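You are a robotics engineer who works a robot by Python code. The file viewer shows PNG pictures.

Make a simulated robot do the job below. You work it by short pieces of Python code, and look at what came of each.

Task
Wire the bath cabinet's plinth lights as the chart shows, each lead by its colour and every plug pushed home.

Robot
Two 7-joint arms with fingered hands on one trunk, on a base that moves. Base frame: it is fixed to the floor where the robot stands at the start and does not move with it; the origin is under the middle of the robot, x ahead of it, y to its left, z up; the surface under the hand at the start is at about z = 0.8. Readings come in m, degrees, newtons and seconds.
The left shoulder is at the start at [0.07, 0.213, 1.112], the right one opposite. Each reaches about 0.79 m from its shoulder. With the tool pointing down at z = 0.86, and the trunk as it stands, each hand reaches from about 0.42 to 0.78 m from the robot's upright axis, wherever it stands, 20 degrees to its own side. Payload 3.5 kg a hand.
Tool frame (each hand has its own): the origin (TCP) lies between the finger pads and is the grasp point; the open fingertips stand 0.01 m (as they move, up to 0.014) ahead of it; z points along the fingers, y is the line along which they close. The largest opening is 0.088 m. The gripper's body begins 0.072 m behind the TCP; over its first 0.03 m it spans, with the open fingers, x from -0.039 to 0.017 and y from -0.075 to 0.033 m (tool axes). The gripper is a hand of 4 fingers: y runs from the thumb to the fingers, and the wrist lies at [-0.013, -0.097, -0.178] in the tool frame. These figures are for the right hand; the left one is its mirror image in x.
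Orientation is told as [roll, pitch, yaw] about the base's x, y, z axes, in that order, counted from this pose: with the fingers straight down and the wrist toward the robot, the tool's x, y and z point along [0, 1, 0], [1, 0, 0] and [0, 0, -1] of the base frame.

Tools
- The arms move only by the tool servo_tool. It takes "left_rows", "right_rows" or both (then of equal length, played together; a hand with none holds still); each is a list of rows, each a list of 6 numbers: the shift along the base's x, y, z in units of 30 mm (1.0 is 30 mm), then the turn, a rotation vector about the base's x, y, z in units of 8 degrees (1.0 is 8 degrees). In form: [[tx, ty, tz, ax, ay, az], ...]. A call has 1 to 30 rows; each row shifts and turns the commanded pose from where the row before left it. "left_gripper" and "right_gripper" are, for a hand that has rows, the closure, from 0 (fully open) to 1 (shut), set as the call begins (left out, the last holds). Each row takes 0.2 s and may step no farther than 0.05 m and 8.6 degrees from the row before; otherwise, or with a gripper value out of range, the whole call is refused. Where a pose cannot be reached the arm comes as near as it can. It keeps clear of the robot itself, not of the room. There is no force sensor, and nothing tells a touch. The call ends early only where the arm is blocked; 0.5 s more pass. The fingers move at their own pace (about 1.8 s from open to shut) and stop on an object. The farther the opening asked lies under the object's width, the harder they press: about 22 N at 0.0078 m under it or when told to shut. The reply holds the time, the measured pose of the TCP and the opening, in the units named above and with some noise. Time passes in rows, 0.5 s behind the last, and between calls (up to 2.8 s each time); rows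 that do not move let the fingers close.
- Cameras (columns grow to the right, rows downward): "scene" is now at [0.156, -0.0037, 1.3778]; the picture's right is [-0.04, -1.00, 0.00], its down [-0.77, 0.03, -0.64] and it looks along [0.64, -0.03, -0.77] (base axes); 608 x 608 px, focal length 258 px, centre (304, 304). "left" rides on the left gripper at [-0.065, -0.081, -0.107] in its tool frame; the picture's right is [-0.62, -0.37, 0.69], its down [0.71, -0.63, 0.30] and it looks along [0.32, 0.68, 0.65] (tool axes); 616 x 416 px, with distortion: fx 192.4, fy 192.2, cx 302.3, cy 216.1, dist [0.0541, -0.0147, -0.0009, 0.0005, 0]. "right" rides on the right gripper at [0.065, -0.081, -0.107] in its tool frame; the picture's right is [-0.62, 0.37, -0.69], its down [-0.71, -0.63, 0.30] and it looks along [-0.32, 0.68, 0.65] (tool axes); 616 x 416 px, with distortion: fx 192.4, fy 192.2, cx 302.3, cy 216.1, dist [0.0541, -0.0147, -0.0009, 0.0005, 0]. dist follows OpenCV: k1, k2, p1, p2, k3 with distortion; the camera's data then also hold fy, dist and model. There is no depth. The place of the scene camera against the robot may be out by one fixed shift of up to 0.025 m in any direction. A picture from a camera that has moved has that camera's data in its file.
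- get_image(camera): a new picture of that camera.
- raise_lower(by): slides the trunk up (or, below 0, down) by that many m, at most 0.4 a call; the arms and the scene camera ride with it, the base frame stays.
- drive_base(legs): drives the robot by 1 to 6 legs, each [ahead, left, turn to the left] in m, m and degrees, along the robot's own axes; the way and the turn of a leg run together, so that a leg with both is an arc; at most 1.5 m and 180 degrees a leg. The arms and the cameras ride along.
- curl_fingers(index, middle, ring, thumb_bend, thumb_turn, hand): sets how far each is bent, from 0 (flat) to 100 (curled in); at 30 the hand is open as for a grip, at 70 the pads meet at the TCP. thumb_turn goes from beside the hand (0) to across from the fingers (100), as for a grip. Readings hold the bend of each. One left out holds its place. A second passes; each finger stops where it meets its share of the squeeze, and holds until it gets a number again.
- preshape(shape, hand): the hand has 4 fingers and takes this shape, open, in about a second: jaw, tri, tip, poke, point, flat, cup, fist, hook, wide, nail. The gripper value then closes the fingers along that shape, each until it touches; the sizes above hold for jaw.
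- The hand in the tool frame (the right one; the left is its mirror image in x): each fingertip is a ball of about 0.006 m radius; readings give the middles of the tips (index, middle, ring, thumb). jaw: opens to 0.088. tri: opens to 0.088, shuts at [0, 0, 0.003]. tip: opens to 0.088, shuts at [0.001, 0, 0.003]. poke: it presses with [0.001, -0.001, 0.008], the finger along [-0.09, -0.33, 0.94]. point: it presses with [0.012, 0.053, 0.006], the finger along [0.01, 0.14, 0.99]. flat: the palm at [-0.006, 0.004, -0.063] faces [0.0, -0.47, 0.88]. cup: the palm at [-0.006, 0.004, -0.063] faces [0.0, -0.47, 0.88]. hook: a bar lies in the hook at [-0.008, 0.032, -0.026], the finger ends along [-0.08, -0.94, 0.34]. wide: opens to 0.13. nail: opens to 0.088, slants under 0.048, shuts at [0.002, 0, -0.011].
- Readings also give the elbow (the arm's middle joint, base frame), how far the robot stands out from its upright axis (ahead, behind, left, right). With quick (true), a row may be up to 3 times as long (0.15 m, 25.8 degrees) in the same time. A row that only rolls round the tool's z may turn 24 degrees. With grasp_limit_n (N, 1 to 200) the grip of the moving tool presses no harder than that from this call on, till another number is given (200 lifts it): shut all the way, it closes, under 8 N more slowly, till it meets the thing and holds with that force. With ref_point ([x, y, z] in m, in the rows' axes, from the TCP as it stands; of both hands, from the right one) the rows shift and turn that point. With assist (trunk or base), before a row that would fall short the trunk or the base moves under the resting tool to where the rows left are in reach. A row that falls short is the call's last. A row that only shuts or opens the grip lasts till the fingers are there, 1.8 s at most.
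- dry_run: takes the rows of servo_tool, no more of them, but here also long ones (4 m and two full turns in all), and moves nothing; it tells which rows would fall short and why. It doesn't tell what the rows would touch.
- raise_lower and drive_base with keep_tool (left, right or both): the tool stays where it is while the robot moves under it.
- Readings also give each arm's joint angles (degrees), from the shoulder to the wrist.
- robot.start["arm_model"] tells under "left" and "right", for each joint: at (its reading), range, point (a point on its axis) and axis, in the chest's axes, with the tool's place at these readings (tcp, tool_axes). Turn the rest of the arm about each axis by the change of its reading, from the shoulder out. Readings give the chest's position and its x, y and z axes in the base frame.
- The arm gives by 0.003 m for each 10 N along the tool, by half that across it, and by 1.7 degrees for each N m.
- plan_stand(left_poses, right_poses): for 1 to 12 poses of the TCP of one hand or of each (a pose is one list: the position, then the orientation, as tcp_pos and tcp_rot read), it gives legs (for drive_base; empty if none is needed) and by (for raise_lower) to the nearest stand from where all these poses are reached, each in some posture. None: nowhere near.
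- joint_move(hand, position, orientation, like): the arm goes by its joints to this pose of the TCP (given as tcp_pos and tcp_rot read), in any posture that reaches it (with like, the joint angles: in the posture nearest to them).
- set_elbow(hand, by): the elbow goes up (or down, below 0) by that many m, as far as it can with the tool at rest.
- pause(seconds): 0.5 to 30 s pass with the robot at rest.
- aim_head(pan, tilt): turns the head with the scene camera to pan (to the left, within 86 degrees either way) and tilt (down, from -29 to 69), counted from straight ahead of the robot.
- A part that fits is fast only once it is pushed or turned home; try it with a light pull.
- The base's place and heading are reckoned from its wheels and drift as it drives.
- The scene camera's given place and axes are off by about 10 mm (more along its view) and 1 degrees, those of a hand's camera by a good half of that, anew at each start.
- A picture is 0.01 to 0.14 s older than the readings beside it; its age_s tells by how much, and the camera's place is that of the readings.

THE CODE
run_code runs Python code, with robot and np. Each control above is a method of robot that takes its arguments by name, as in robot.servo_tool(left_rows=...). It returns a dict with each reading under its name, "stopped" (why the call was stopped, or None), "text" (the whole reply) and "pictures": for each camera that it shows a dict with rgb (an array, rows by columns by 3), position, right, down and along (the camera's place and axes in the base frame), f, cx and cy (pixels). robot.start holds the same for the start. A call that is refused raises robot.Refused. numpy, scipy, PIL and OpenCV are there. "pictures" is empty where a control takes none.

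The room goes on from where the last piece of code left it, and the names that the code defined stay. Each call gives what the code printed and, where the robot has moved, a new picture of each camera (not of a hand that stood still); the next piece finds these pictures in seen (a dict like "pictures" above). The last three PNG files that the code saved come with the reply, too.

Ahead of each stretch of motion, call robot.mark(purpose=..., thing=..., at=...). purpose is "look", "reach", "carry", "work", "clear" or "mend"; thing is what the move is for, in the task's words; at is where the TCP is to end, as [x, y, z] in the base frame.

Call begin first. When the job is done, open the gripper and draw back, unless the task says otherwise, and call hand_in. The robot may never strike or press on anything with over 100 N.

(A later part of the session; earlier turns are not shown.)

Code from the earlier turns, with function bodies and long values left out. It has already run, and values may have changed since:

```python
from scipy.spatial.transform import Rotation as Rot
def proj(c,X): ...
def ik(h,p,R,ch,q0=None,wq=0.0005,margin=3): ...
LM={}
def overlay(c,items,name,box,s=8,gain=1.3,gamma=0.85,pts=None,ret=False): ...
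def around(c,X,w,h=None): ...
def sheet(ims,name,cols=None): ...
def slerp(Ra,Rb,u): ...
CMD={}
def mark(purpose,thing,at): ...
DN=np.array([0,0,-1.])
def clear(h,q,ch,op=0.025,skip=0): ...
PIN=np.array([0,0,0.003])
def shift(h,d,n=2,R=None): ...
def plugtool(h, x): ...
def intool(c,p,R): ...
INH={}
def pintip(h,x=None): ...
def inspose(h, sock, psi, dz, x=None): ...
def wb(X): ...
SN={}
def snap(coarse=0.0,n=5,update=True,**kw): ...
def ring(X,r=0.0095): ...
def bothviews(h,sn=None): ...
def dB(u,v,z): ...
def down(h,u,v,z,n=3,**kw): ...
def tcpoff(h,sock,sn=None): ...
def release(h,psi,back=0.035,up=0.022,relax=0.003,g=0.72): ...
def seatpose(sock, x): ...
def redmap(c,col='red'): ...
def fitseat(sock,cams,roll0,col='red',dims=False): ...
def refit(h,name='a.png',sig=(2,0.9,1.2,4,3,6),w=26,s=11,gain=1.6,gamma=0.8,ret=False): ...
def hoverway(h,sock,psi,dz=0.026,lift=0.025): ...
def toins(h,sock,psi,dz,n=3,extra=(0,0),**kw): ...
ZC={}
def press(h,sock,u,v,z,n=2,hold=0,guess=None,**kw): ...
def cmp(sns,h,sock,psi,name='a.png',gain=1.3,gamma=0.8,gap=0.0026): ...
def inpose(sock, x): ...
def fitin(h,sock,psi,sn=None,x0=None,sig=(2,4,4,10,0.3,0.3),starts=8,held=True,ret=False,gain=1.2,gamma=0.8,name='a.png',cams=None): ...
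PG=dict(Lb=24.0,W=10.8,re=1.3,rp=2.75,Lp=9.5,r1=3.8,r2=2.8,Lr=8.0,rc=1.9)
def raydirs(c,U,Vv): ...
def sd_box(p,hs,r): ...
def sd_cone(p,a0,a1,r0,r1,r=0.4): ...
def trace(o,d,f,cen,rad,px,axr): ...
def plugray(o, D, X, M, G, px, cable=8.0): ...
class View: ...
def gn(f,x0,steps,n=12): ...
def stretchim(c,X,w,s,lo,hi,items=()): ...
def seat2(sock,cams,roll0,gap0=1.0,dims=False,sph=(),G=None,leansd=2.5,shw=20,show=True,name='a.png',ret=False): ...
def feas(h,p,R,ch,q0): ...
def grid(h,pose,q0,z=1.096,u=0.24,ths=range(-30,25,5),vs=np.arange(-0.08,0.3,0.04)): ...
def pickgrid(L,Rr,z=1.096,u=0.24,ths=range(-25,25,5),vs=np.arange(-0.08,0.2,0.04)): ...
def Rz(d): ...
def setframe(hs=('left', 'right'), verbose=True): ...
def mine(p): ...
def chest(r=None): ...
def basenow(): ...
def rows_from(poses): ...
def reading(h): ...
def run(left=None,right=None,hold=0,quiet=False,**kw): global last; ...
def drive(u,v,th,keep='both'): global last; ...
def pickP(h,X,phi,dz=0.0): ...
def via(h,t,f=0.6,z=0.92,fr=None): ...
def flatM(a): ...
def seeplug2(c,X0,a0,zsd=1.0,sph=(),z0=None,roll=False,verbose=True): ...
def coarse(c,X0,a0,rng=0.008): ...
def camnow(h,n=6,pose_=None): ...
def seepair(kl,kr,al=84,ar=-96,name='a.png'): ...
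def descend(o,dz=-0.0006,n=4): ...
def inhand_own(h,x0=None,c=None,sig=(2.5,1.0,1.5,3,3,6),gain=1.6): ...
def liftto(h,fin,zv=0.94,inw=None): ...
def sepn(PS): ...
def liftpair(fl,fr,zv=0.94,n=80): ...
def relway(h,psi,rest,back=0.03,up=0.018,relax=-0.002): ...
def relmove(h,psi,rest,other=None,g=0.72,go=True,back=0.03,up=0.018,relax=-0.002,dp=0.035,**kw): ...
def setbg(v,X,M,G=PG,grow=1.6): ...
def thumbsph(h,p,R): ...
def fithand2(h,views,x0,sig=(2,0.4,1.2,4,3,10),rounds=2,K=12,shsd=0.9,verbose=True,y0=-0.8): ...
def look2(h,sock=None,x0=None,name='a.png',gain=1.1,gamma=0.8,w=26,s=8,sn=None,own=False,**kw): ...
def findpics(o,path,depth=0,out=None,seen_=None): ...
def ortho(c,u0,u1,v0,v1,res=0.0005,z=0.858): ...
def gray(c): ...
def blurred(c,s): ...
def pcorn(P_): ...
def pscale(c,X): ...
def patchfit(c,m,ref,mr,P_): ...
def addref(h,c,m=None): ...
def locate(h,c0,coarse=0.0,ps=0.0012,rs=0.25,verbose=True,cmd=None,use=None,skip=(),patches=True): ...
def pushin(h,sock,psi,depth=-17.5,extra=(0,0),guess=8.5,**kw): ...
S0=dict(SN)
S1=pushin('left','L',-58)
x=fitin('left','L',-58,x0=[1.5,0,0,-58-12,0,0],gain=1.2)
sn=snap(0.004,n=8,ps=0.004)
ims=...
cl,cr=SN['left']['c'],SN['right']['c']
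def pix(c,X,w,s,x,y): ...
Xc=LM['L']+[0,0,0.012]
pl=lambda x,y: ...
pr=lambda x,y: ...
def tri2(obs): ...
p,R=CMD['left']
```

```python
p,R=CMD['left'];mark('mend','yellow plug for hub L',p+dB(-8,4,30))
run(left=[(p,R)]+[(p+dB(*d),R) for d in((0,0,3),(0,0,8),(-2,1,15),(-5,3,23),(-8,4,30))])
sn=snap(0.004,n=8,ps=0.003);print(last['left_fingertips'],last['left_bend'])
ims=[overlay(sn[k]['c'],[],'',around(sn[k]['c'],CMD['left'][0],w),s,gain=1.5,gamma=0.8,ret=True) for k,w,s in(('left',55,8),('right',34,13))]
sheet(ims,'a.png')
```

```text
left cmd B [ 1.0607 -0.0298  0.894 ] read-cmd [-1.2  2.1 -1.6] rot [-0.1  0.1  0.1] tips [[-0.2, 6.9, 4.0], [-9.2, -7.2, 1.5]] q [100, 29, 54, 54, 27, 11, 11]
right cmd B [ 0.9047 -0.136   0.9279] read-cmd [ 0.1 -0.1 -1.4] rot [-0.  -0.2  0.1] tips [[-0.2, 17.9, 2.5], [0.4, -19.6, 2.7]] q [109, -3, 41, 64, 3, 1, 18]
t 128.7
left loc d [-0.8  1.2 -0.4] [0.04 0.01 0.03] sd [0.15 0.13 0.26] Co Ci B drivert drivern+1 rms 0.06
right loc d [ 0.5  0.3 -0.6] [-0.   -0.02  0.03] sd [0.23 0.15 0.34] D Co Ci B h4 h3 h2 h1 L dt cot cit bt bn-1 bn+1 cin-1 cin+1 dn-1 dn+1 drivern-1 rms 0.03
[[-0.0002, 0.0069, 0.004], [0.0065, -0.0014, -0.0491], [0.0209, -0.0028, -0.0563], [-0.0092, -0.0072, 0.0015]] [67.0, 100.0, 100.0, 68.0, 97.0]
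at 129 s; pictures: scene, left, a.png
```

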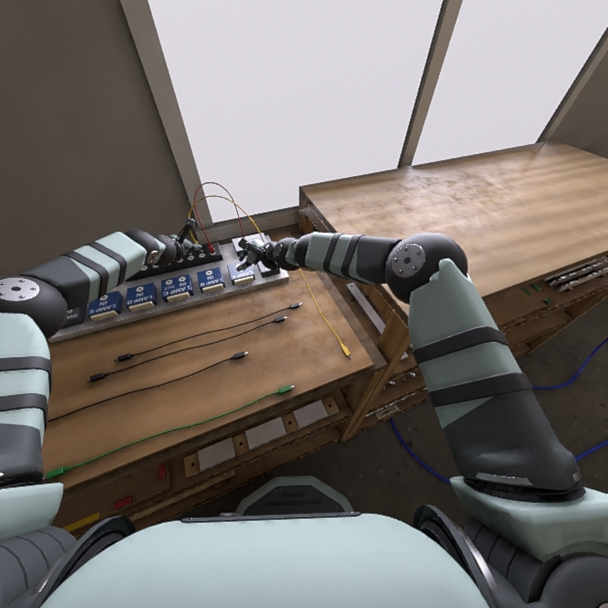

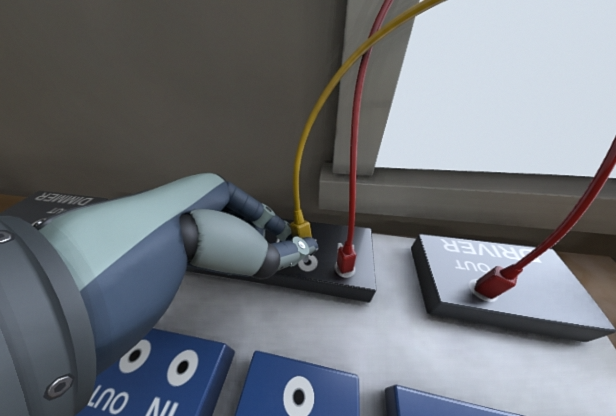

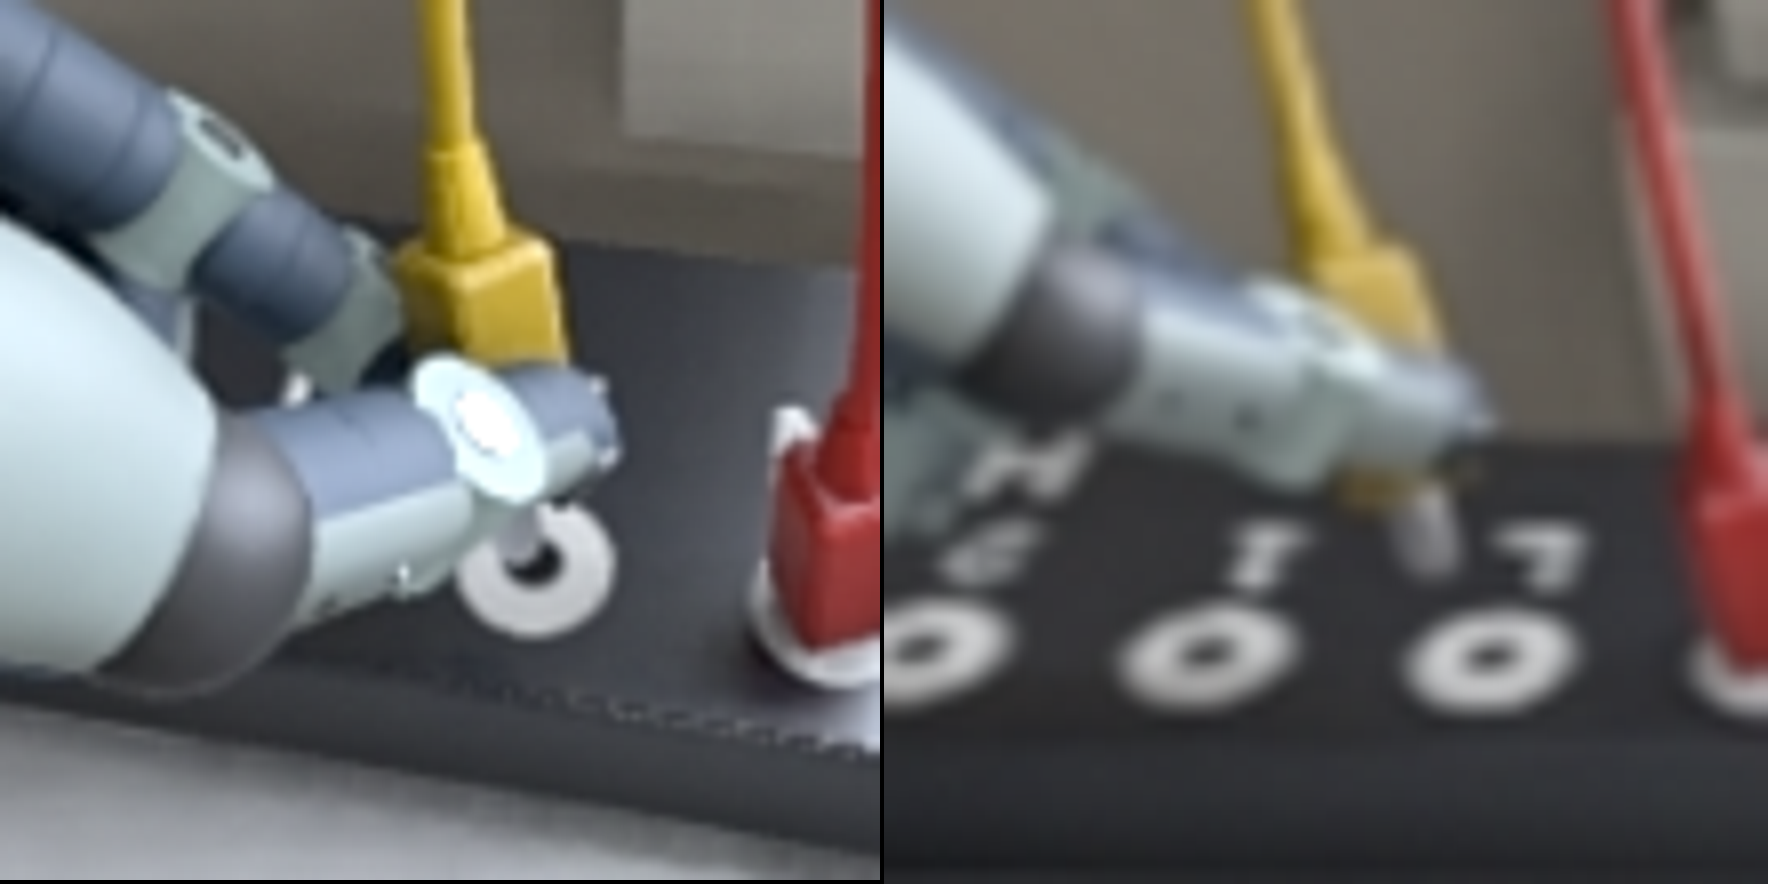

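```python
run(left=shift('left',[0,0,0],2),grasp_limit_n=9)
sn=snap(0.003,n=8,ps=0.002);print(last['left_fingertips'],last['left_bend'])
ims=[overlay(sn[k]['c'],[],'',around(sn[k]['c'],CMD['left'][0],w),s,gain=1.5,gamma=0.8,ret=True) for k,w,s in(('left',55,8),('right',34,13))]
sheet(ims,'a.png')
```

```text
left cmd B [ 1.0599 -0.0286  0.8936] read-cmd [-0.6  0.6 -1.5] rot [-0.1  0.1  0. ] tips [[-1.3, 8.1, 4.0], [-7.0, -7.7, 3.2]] q [100, 29, 54, 54, 27, 11, 11]
right cmd B [ 0.9052 -0.1358  0.9272] read-cmd [-0.4 -0.3 -0.8] rot [-0.  -0.2  0. ] tips [[-0.2, 17.9, 2.5], [0.4, -19.6, 2.7]] q [109, -3, 41, 64, 3, 1, 18]
t 129.9
left loc d [-0.1 -0.1 -0.1] [ 0.01  0.01 -0.01] sd [0.15 0.13 0.26] Co Ci B cot drivert drivern+1 rms 0.08
right loc d [-0.2  0.1  0.1] [-0.01 -0.01 -0.  ] sd [0.23 0.15 0.33] D Co Ci B h4 h3 h2 h1 L dt cot cit bt bn-1 bn+1 cin-1 cin+1 dn-1 dn+1 drivern-1 rms 0.03
[[-0.0013, 0.0081, 0.004], [0.0065, -0.0014, -0.0491], [0.0205, -0.0042, -0.0545], [-0.007, -0.0077, 0.0032]] [65.0, 100.0, 100.0, 69.0, 98.0]
at 131 s; pictures: scene, a.png
```

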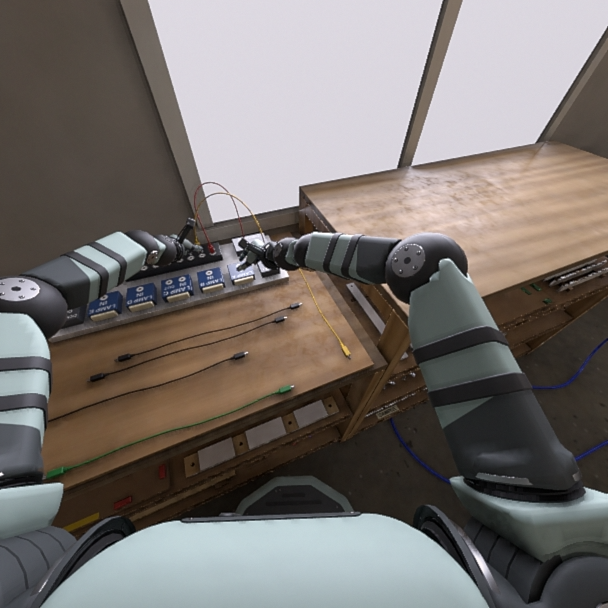

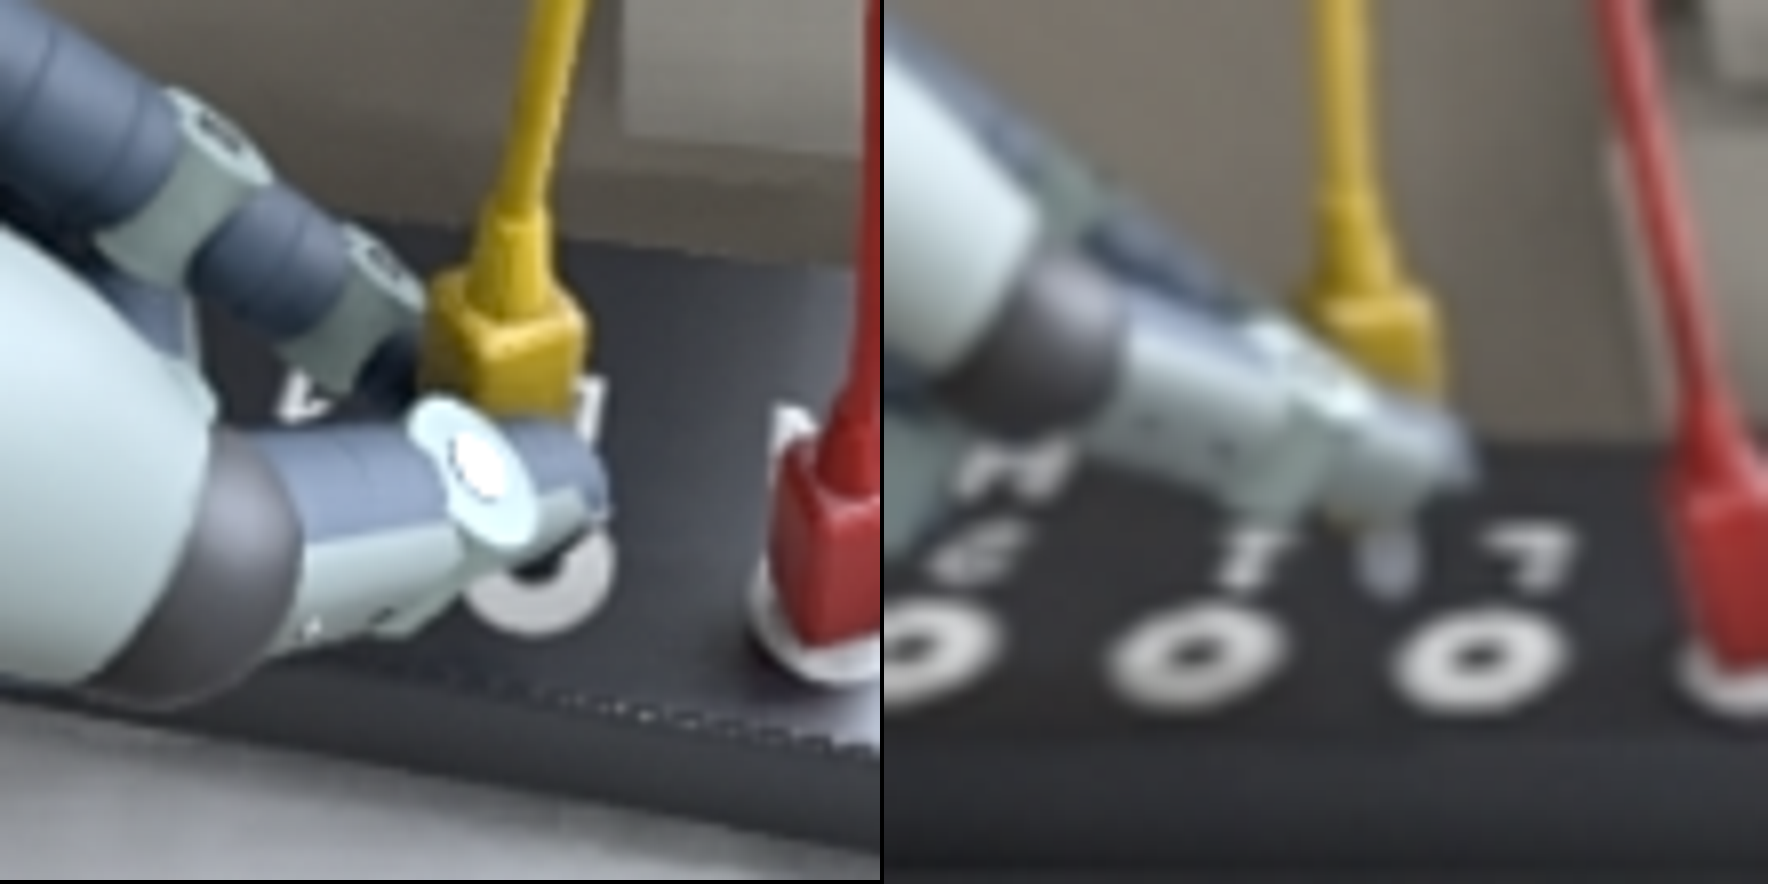

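```python
PG.update(rp=2.4)
def thumbsph(h,p,R):
    f=np.array(last[h+'_fingertips']);t=np.array([0,-0.0112,0.002]);i=np.array([0,0.0085,0.0035]);d=f[3]-[0,-0.0102,0.0025];d=d*np.clip((np.linalg.norm(d)-0.001)/(np.linalg.norm(d)+1e-9),0,1)
    S_=[(t+d,.0066),(t+d*.95+[0,-.0025,-.005],.0068),(t+d*.9+[0,-.005,-.011],.0088),(t+d*.8+[0,-.007,-.018],.0085),(t+d*.7+[0,-.01,-.027],.009),(i,.0055),(i+[0,.003,-.007],.006),(i+[0,.006,-.014],.007)]
    return [(p+R@a,r_) for a,r_ in S_]
vs=bothviews('left');res=[]
for x0 in([-3,1,4,35,-12,0],[-3,1,4,35,-12,-15],[-3,0,3,38,-8,10]):
    x,Vs=fithand2('left',vs,x0,sig=(4,1.5,3,15,15,25),y0=0.3,rounds=3);res.append(x)
x=look2('left','L',x0=res[0],sig=(4,1.5,3,15,15,25),y0=0.3)
```

```text
left in hand [-5.3  1.4  4.3 37.  -5.4 -2.2  0.  -0.2  0. ] tip [10.4 -0.1 16.1] cost 1175
left in hand [-5.2  1.6  4.4 37.4 -5.1 -3.2  0.  -0.2  0. ] tip [10.3  0.2 16.4] cost 1257
left in hand [-4.5  1.3  4.2 38.4 -0.9  3.3  0.  -0.1 -0. ] tip [10.7  1.  16.9] cost 1541
left in hand [-6.4  1.3  4.3 38.5 -2.9 -1.9 -0.  -0.1 -0. ] tip [ 9.1  0.6 15.8] cost 1127
prior tip-socket (u,v,z) mm [-8.34  3.05 11.55] lean deg [ 0.3 -0.1]
fit tip-socket (u,v,z) mm [-7.26  3.   17.76] lean deg [-7.4  3.7]
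at 131 s; pictures: a.png
```

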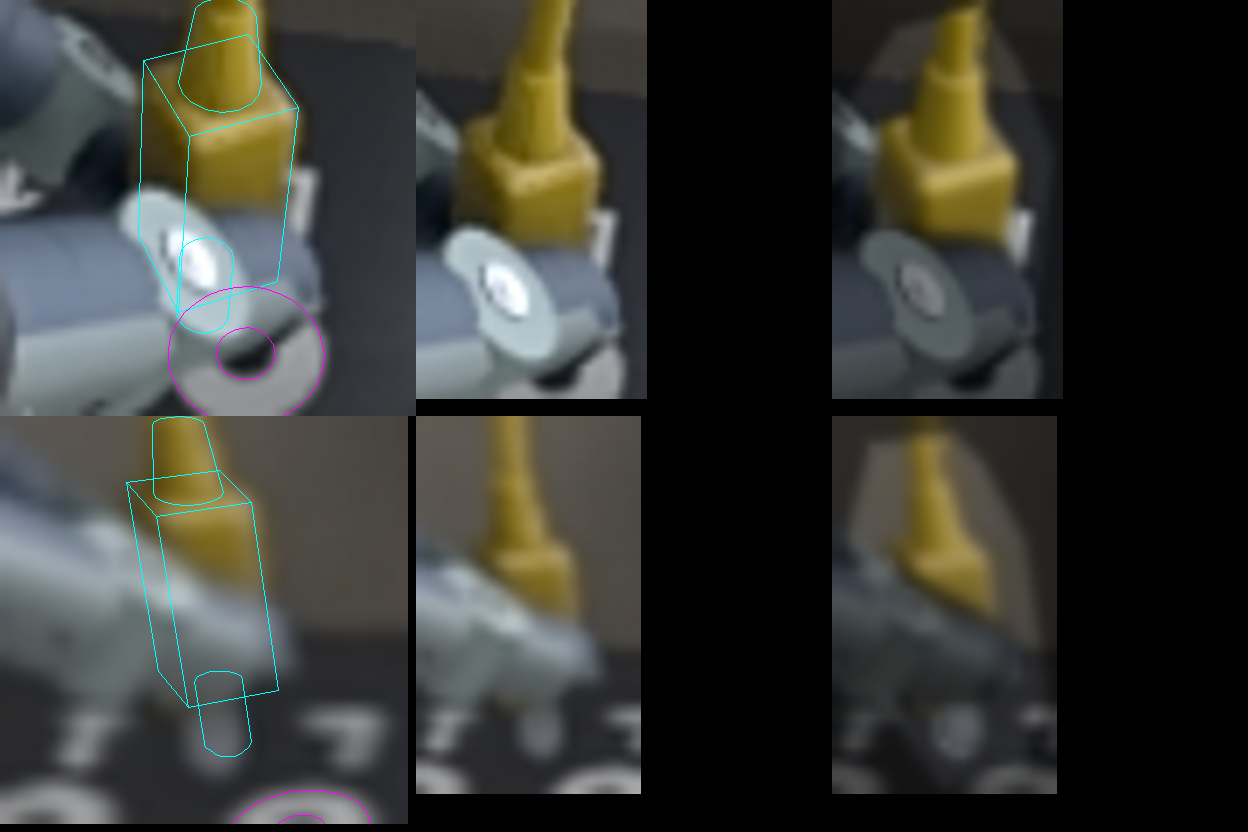

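```python
def fithand2(h,views,x0,sig=(2,0.4,1.2,4,3,10),rounds=2,K=12,shsd=0.9,verbose=True,y0=-0.8,tipuv=None):
    x0=np.array(x0,float);x0[1]=y0;sig=np.array(sig,float);x=np.r_[x0,0,np.zeros(2*(len(views)-1))];sp=thumbsph(h,np.zeros(3),np.eye(3))
    for it in range(rounds):
        X,M=plugtool(h,x);pts=np.array([X+M@[i,j,k] for i,w in((-0.012,.006),(0.012,.006),(0.0225,.003),(-0.022,.003)) for j in(-w,w) for k in(-w,w)]);Vs=[]
        for c in views:
            v=View(c,pts,5,[s_ for s_ in sp if s_[0][1]<0 or c['position'][1]>0.0]);setbg(v,X,M,grow=2.0 if it==0 else 1.4);Vs.append(v)
        def f(x):
            X,M=plugtool(h,x);sh=np.r_[0,0,x[7:]].reshape(-1,2);G={k:a+(x[6]*(1 if k in('W','Lb') else 0.5 if k in('r1','r2','rc','rp') else 0)) for k,a in PG.items()}
            ex=[] if tipuv is None else [(proj(views[-1],X+M[:,0]*0.0196)+sh[-1]-tipuv)*K/0.25]
            return np.concatenate([v.model(X,M,G,None,s_,0.72) for v,s_ in zip(Vs,sh)]+[(x[:6]-x0)/sig*K,[x[6]/0.4*K]]+[s_*v.mm*K/shsd for v,s_ in zip(Vs,sh)]+ex)
        x,r,sd=gn(f,x,np.r_[0.2,0.15,0.15,0.6,0.6,1.2,0.1,[0.12]*(len(x)-7)])
    if verbose: print(h,'in hand',x.round(1),'tip',(pintip(h,x[:6])[0]*1000).round(1),'cost',round(r@r))
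    return x[:6],Vs
uv=np.array(pix(SN['right']['c'],CMD['left'][0],34,13,1388-884,574));print(uv)
x=look2('left','L',x0=[-5,1,4,35,-12,-5],sig=(4,1.5,3,15,15,25),y0=0.3,tipuv=uv,rounds=3)
```

```text
[229.3077 188.6923]
left in hand [-5.2  1.1  3.5 34.9 -7.  -4.7  0.1 -0.3  0.1] tip [11.2 -0.8 15.1] cost 1087
prior tip-socket (u,v,z) mm [-8.34  3.05 11.55] lean deg [ 0.3 -0.1]
fit tip-socket (u,v,z) mm [-9.52  3.9  16.83] lean deg [-12.7   4.5]
at 131 s; pictures: a.png
```

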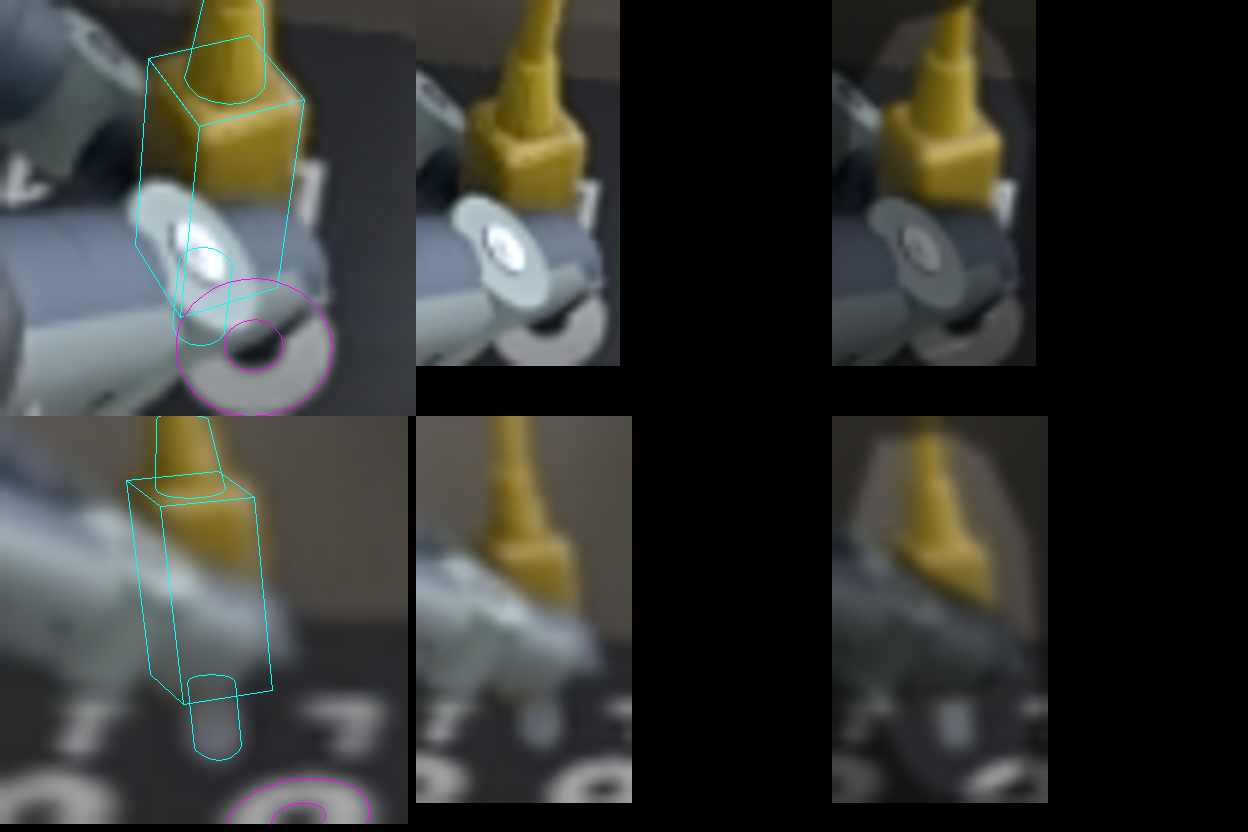

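```python
INH['left']=x
def totip(h,sock,Rt,dz,n=3,extra=(0,0),**kw):
    p,R=CMD[h];tip=pintip(h)[0];a=p+R@tip;b=LM[sock]+dB(extra[0],extra[1],dz*1000);d=b-a;ps=[(p,R)]
    for t in {1:[1],2:[.6,1],3:[.4,.78,1],4:[.3,.62,.87,1]}[n]:
        k=min(1,t*1.5);Rk=slerp(R,Rt,k);ps.append((a+np.array([d[0],d[1],0])*k+[0,0,d[2]*t]-Rk@tip,Rk))
    return run(**{h:ps},**kw)
xh=x.copy();xh[3]=37.5;xh[4]=-4.5
_,Rt=inspose('left','L',-58,0,xh)
q,e,ea=ik('left',LM['L']+[0,0,-0.017]-Rt@pintip('left')[0],Rt,chest(),last['left_joint angles'],wq=0.002);print(q.round(),e,clear('left',q,chest(),skip=2))
mark('mend','yellow plug for hub L',LM['L']+[0,0,0.004]-Rt@pintip('left')[0])
totip('left','L',Rt,0.004)
sn=snap(0.003,n=10);x=look2('left','L',sig=(2,1.0,1.5,5,5,10),y0=1.0,gain=1.6)
c=sn['right']['c'];overlay(c,[],'b.png',around(c,LM['L']+[0,0,0.008],16),28,gain=2.2,gamma=0.75)
```

```text
[92. 29. 52. 53. 10. 20. 10.] 1.3195836644428041e-06 (-0.01, 'mods', 7)
left cmd B [ 1.0663 -0.0313  0.8801] read-cmd [-0.6 -0.8 -0.8] rot [ 0.   0.4 -0.2] tips [[-1.3, 8.1, 4.0], [-3.5, -9.2, 3.1]] q [95, 31, 52, 58, 13, 20, 10]
right cmd B [ 0.905  -0.1356  0.9273] read-cmd [-0.3 -0.6 -0.9] rot [-0.  -0.2  0. ] tips [[-0.2, 17.9, 2.5], [0.4, -19.6, 2.7]] q [109, -3, 41, 64, 3, 1, 18]
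t 131.7
left loc d [-0.1 -0.9  0.8] [ 0.06  0.17 -0.24] sd [0.09 0.22 0.23] Ci B dimmert drivert drivern+1 dimmern-1 rms 0.12
right loc d [0.  0.  0.1] [-0.01  0.01 -0.01] sd [0.35 0.3  0.53] Ci B cot cit bt bn-1 bn+1 cin-1 cin+1 drivern-1 rms 0.02
left in hand [-5.   1.2  3.8 36.1 -5.4  0.1 -0.  -0.1 -0. ] tip [11.  -0.3 15.7] cost 1802
prior tip-socket (u,v,z) mm [-0.21 -0.93  4.79] lean deg [-3.7  0.9]
fit tip-socket (u,v,z) mm [ 0.58 -1.18  4.62] lean deg [-1.7  0.7]
at 132 s; pictures: scene, left, a.png, b.png
```

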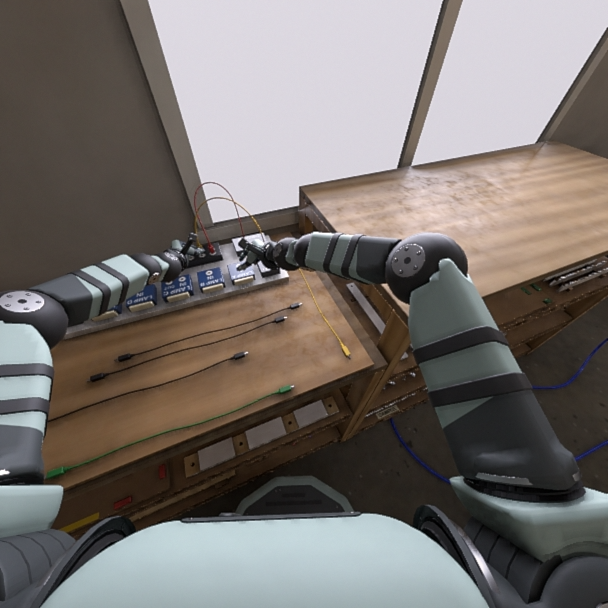

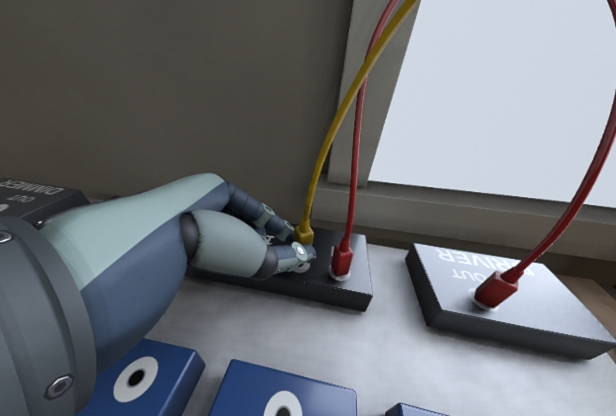

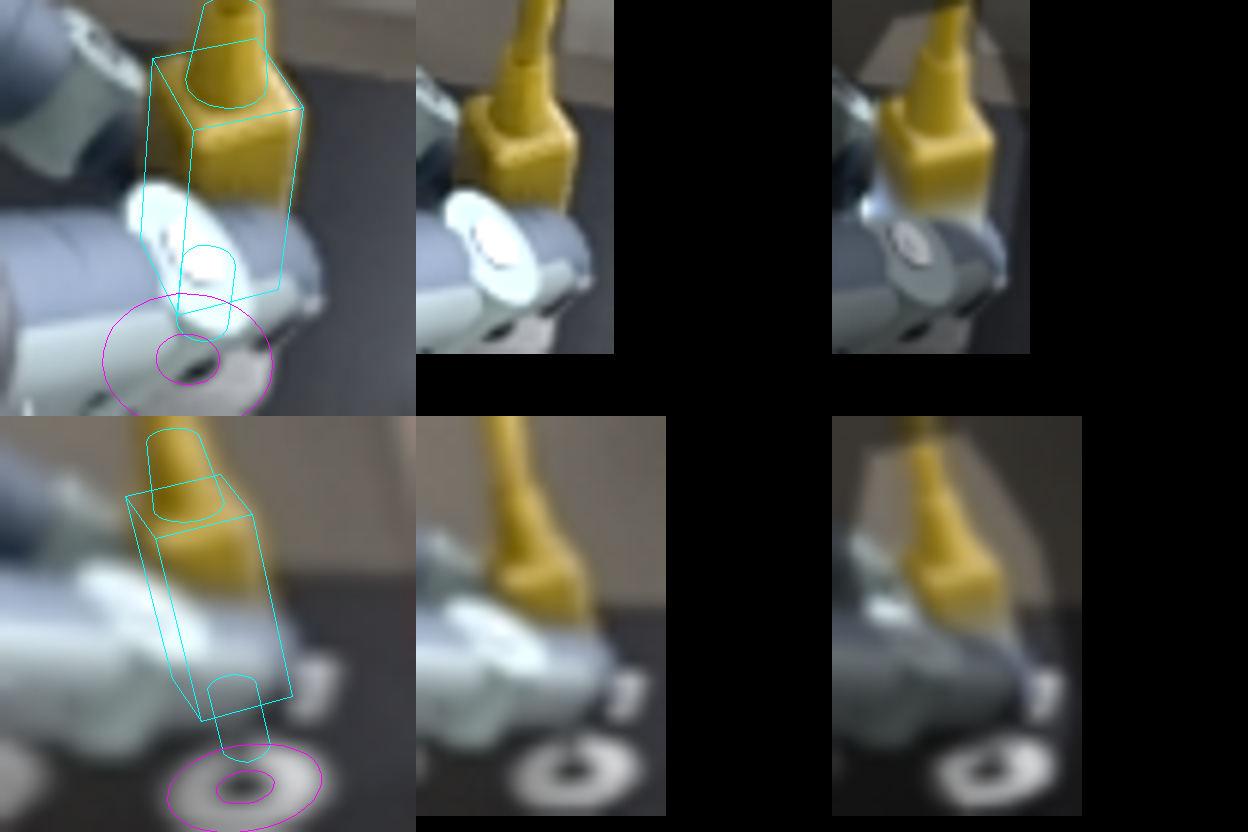

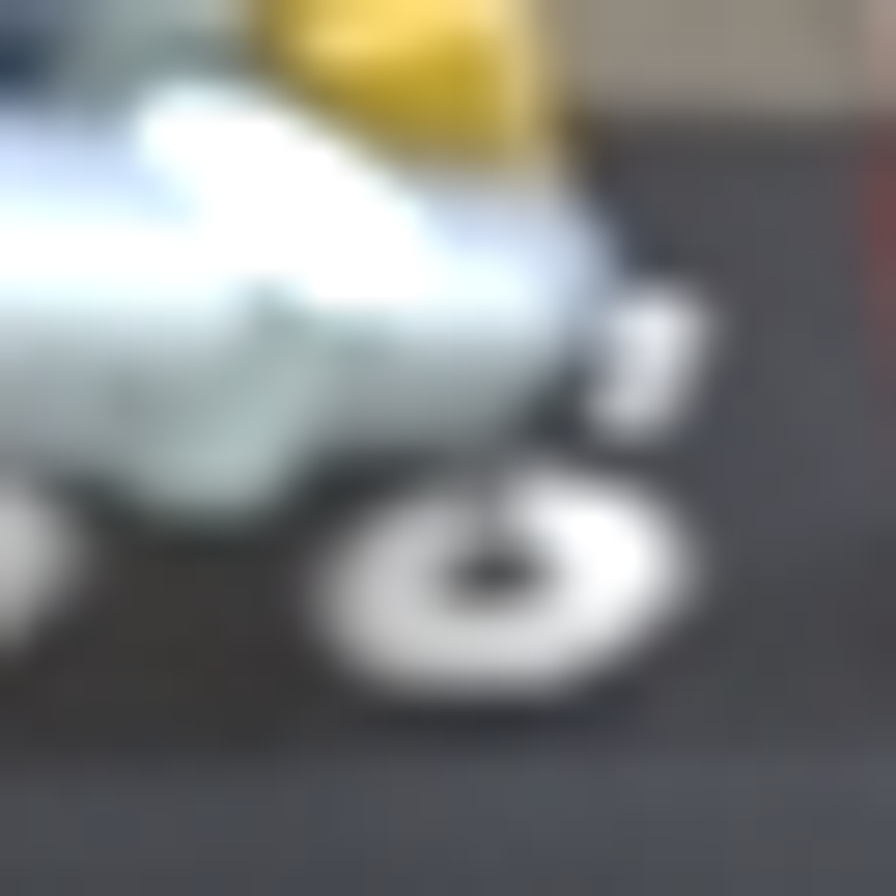

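```python
INH['left']=(x+INH['left'])/2
def enter(h,sock,depth=-2.5,extra=(0,0),**kw):
    p,R=CMD[h];tip,d=pintip(h);e=(wb(p+R@tip)-wb(LM[sock]))*1000
    P_=lambda z:(LM[sock]+dB(extra[0],extra[1],z)-R@tip,R)
    ps=[(p,R)]+[P_(z) for z in(e[2]-min(1,e[2]*0.25),0.8,depth)]
    run(**{h:ps},quiet=True,**kw);ZC[h]=(wb(ps[-1][0])-wb(LM[sock]))*1000
    sn=snap(0.002,n=8,ps=0.002,verbose=False);t=tcpoff(h,sock);tp=(wb(sn[h]['p']+sn[h]['R']@tip)-wb(LM[sock]))*1000
    print('from tip',e.round(1),'cmd tcp',ZC[h].round(1),'true',t,'lag',(t-ZC[h]).round(1),'tip if rigid',tp.round(1),'marks',[o[0] for o in sn[h]['rings']],(np.array(last[h+'_fingertips'])[[0,3]]*1000).round(1).tolist(),'t',last['time']);return sn
def pair(sns,h,sock,name='b.png',gain=1.8,gamma=0.75,wo=13,wh=22):
    o='left' if h=='right' else 'right';ims=[]
    for sn in sns:
        c=sn[o]['c'];k=0.33/np.linalg.norm(c['position']-LM[sock]);w=int(wo*max(k,1));ims.append(overlay(c,[],'',around(c,LM[sock]+[0,0,0.014],w),int(round(230/w)),gain=gain,gamma=gamma,ret=True))
    for sn in sns:
        c=sn[h]['c'];v=intool(c,sn[h]['p'],sn[h]['R']);ims.append(overlay(v,[],'',around(v,PIN,wh),int(round(230/wh)),gain=gain*0.8,gamma=gamma,ret=True))
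    sheet(ims,name,len(sns))
mark('work','yellow plug into hub L',inspose('left','L',-58,-0.008)[0])
S0=dict(SN);S1=enter('left','L',extra=(-0.2,-0.4))
x=look2('left','L',sig=(2,1.0,1.5,5,5,10),y0=1.0,gain=1.6);pair([S0,S1],'left','L')
```

```text
t 132.8
from tip [ 0.2 -1.1  4.7] cmd tcp [-3.8  3.8 15.7] true [-2.7  3.5 16.1] lag [ 1.1 -0.3  0.4] tip if rigid [ 0.9 -0.7 -2.1] marks ['Ci', 'B', 'drivert', 'drivern+1', 'dimmern-1'] [[-1.3, 8.1, 4.0], [-5.8, -9.1, 3.0]] t 132.8
left in hand [-6.1  1.3  4.  36.  -5.7 -0.4  0.  -0.  -0. ] tip [10.1 -0.2 15.2] cost 1258
prior tip-socket (u,v,z) mm [ 0.92 -0.67 -2.06] lean deg [-2.8  0.8]
fit tip-socket (u,v,z) mm [ 1.45 -0.9  -1.11] lean deg [-2.   0.7]
at 133 s; pictures: scene, left, a.png, b.png
```

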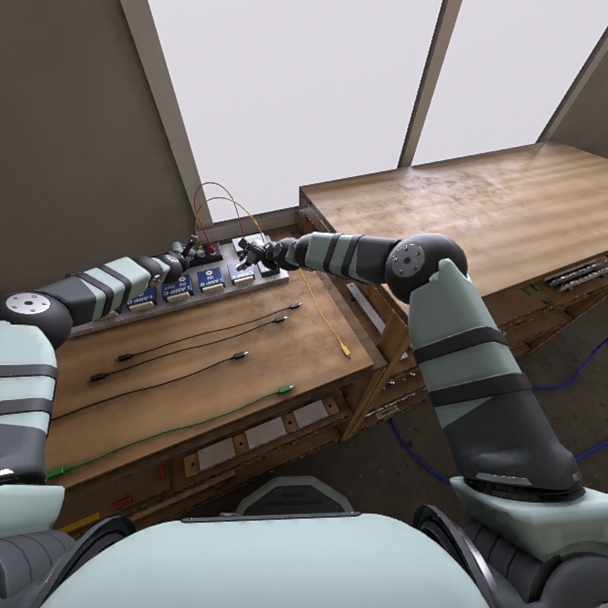

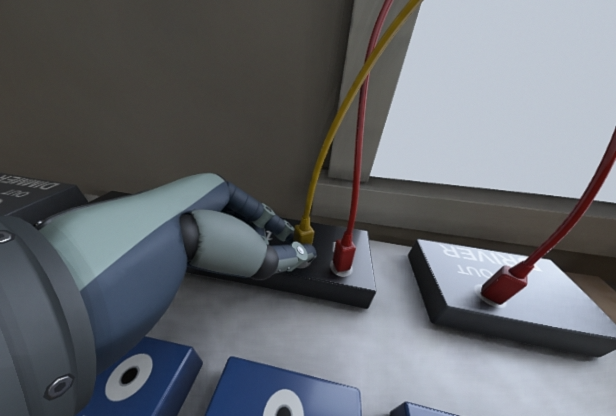

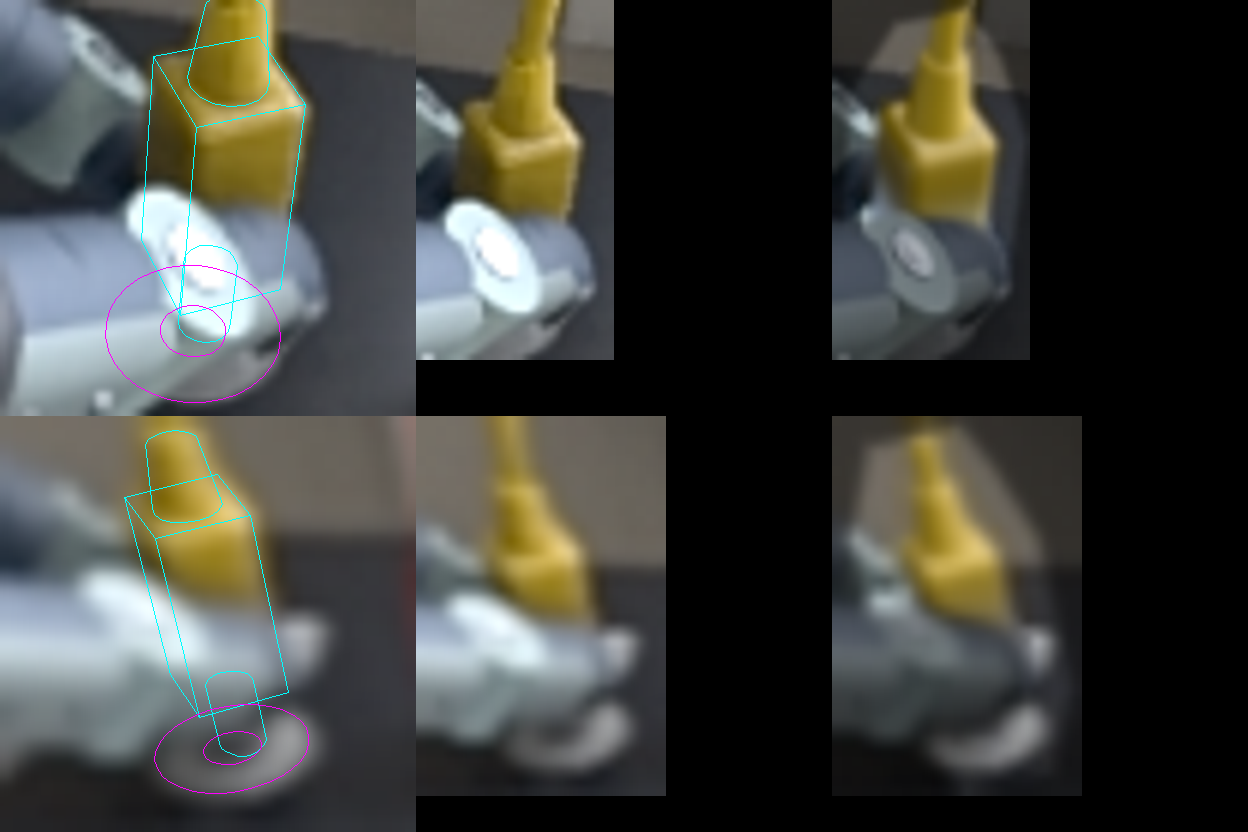

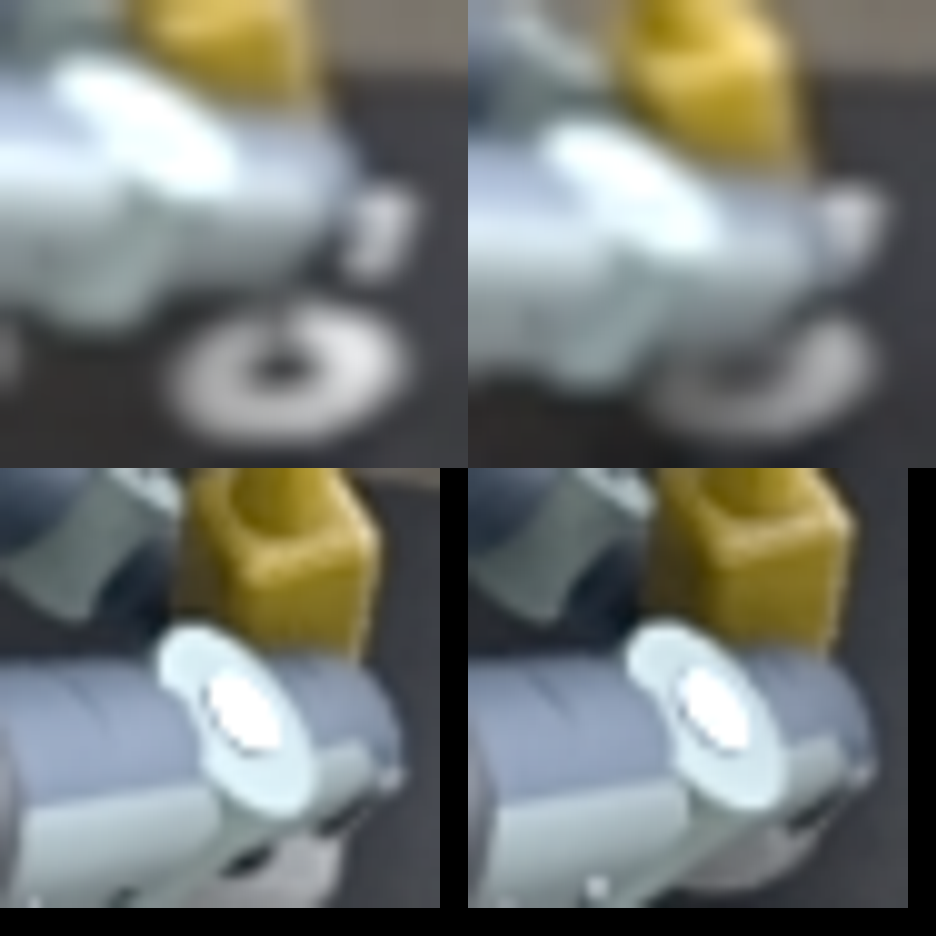

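```python
INH['left']=(x+INH['left'])/2
S2=press('left','L',-1.3,0.7,-2.2,n=2,guess=-1.8)
x=look2('left','L',sig=(2,1.0,1.5,5,5,10),y0=1.0,gain=1.6);pair([S1,S2],'left','L')
```

```text
t 133.9
cmd tcp [-5.1  4.5 13.5] true [-4.3  5.7 13.1] lag [ 0.8  1.2 -0.4] tip if rigid [-0.5  1.4 -4.6] rings ['Ci', 'B', 'dimmert', 'drivert', 'drivern+1', 'dimmern-1'] [[-1.3, 8.1, 4.0], [-6.9, -7.2, 1.7]]
left in hand [-6.4  1.3  4.7 40.8 -6.9  1.9  0.  -0.  -0.1] tip [ 8.3 -0.5 16.4] cost 1891
prior tip-socket (u,v,z) mm [-0.46  1.44 -4.64] lean deg [-2.4  0.7]
fit tip-socket (u,v,z) mm [ 0.57 -0.57 -3.44] lean deg [-0.5 -4.1]
at 135 s; pictures: scene, left, a.png, b.png
```

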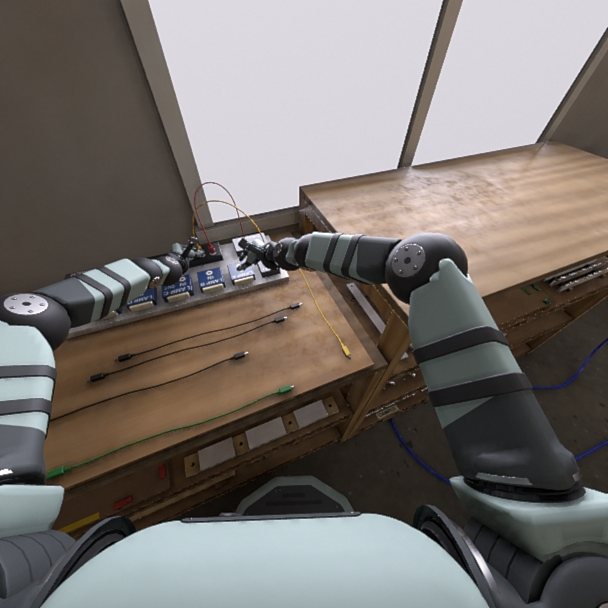

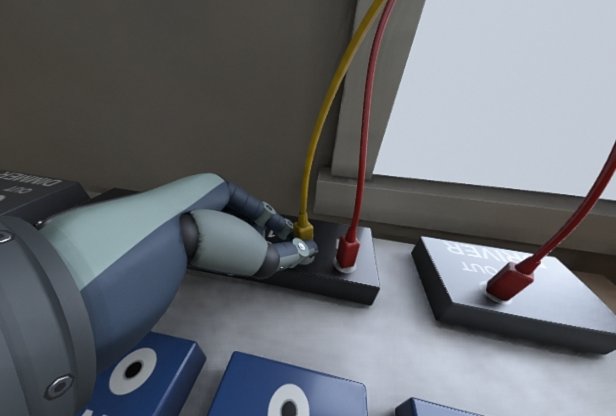

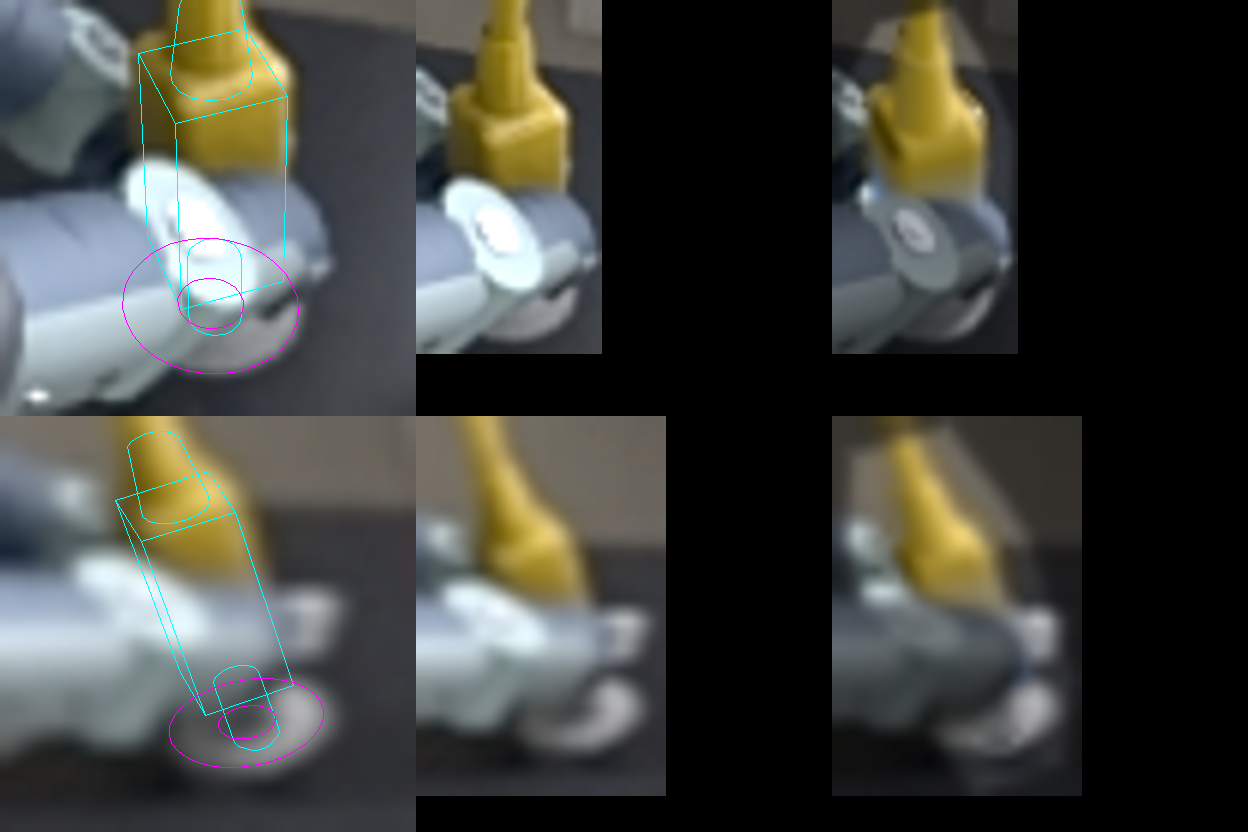

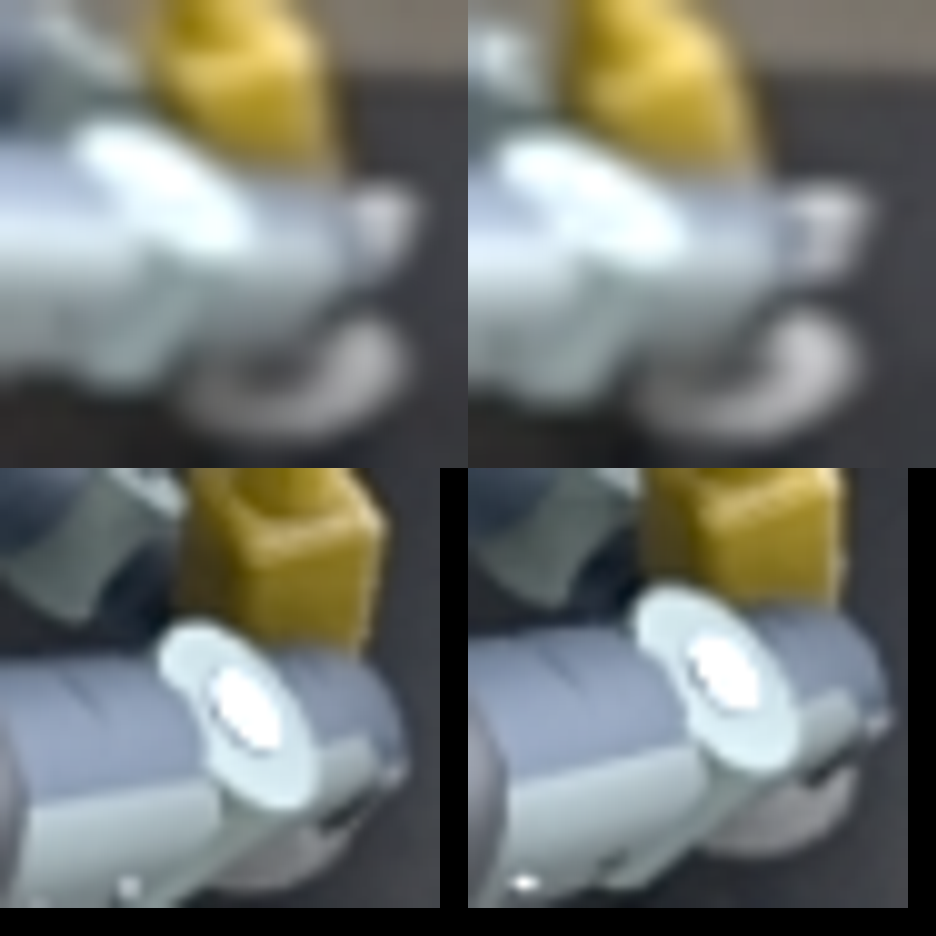

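```python
INH['left']=x
p,R=CMD['left'];d=dB(-1.3,-1.7,0)
run(left=[(p,R),(p+d,R),(p+d+[0,0,-0.001],R),(p+d+[0,0,-0.004],R)],grasp_limit_n=16,quiet=True);ZC['left']=ZC['left']+[-1.3,-1.7,-4]
CMD['left']=(p+d+[0,0,-0.002],R);S3=snap(0.003,n=8,ps=0.003,verbose=False);t=tcpoff('left','L');print(ZC['left'],t,t-ZC['left'],last['left_fingertips'],last['left_bend'])
x=look2('left','L',sig=(2,1.0,1.5,5,5,10),y0=1.0,gain=1.6);pair([S2,S3],'left','L')
```

```text
t 135.8
[-6.388   2.7722  9.5123] [-3.9  8.1 11.5] [2.488  5.3278 1.9877] [[-0.0013, 0.0081, 0.004], [0.007, -0.001, -0.0486], [0.02, -0.0044, -0.0549], [-0.0133, -0.0019, -0.0001]] [65.0, 100.0, 100.0, 72.0, 94.0]
left in hand [-6.8  1.3  5.7 44.2 -5.8  2.3 -0.  -0.1  0. ] tip [ 6.6 -0.1 17.3] cost 1802
prior tip-socket (u,v,z) mm [ 1.01  1.83 -5.05] lean deg [-0.4 -4.1]
fit tip-socket (u,v,z) mm [ 2.22  0.52 -4.24] lean deg [ 2.2 -6.3]
at 136 s; pictures: scene, left, a.png, b.png
```

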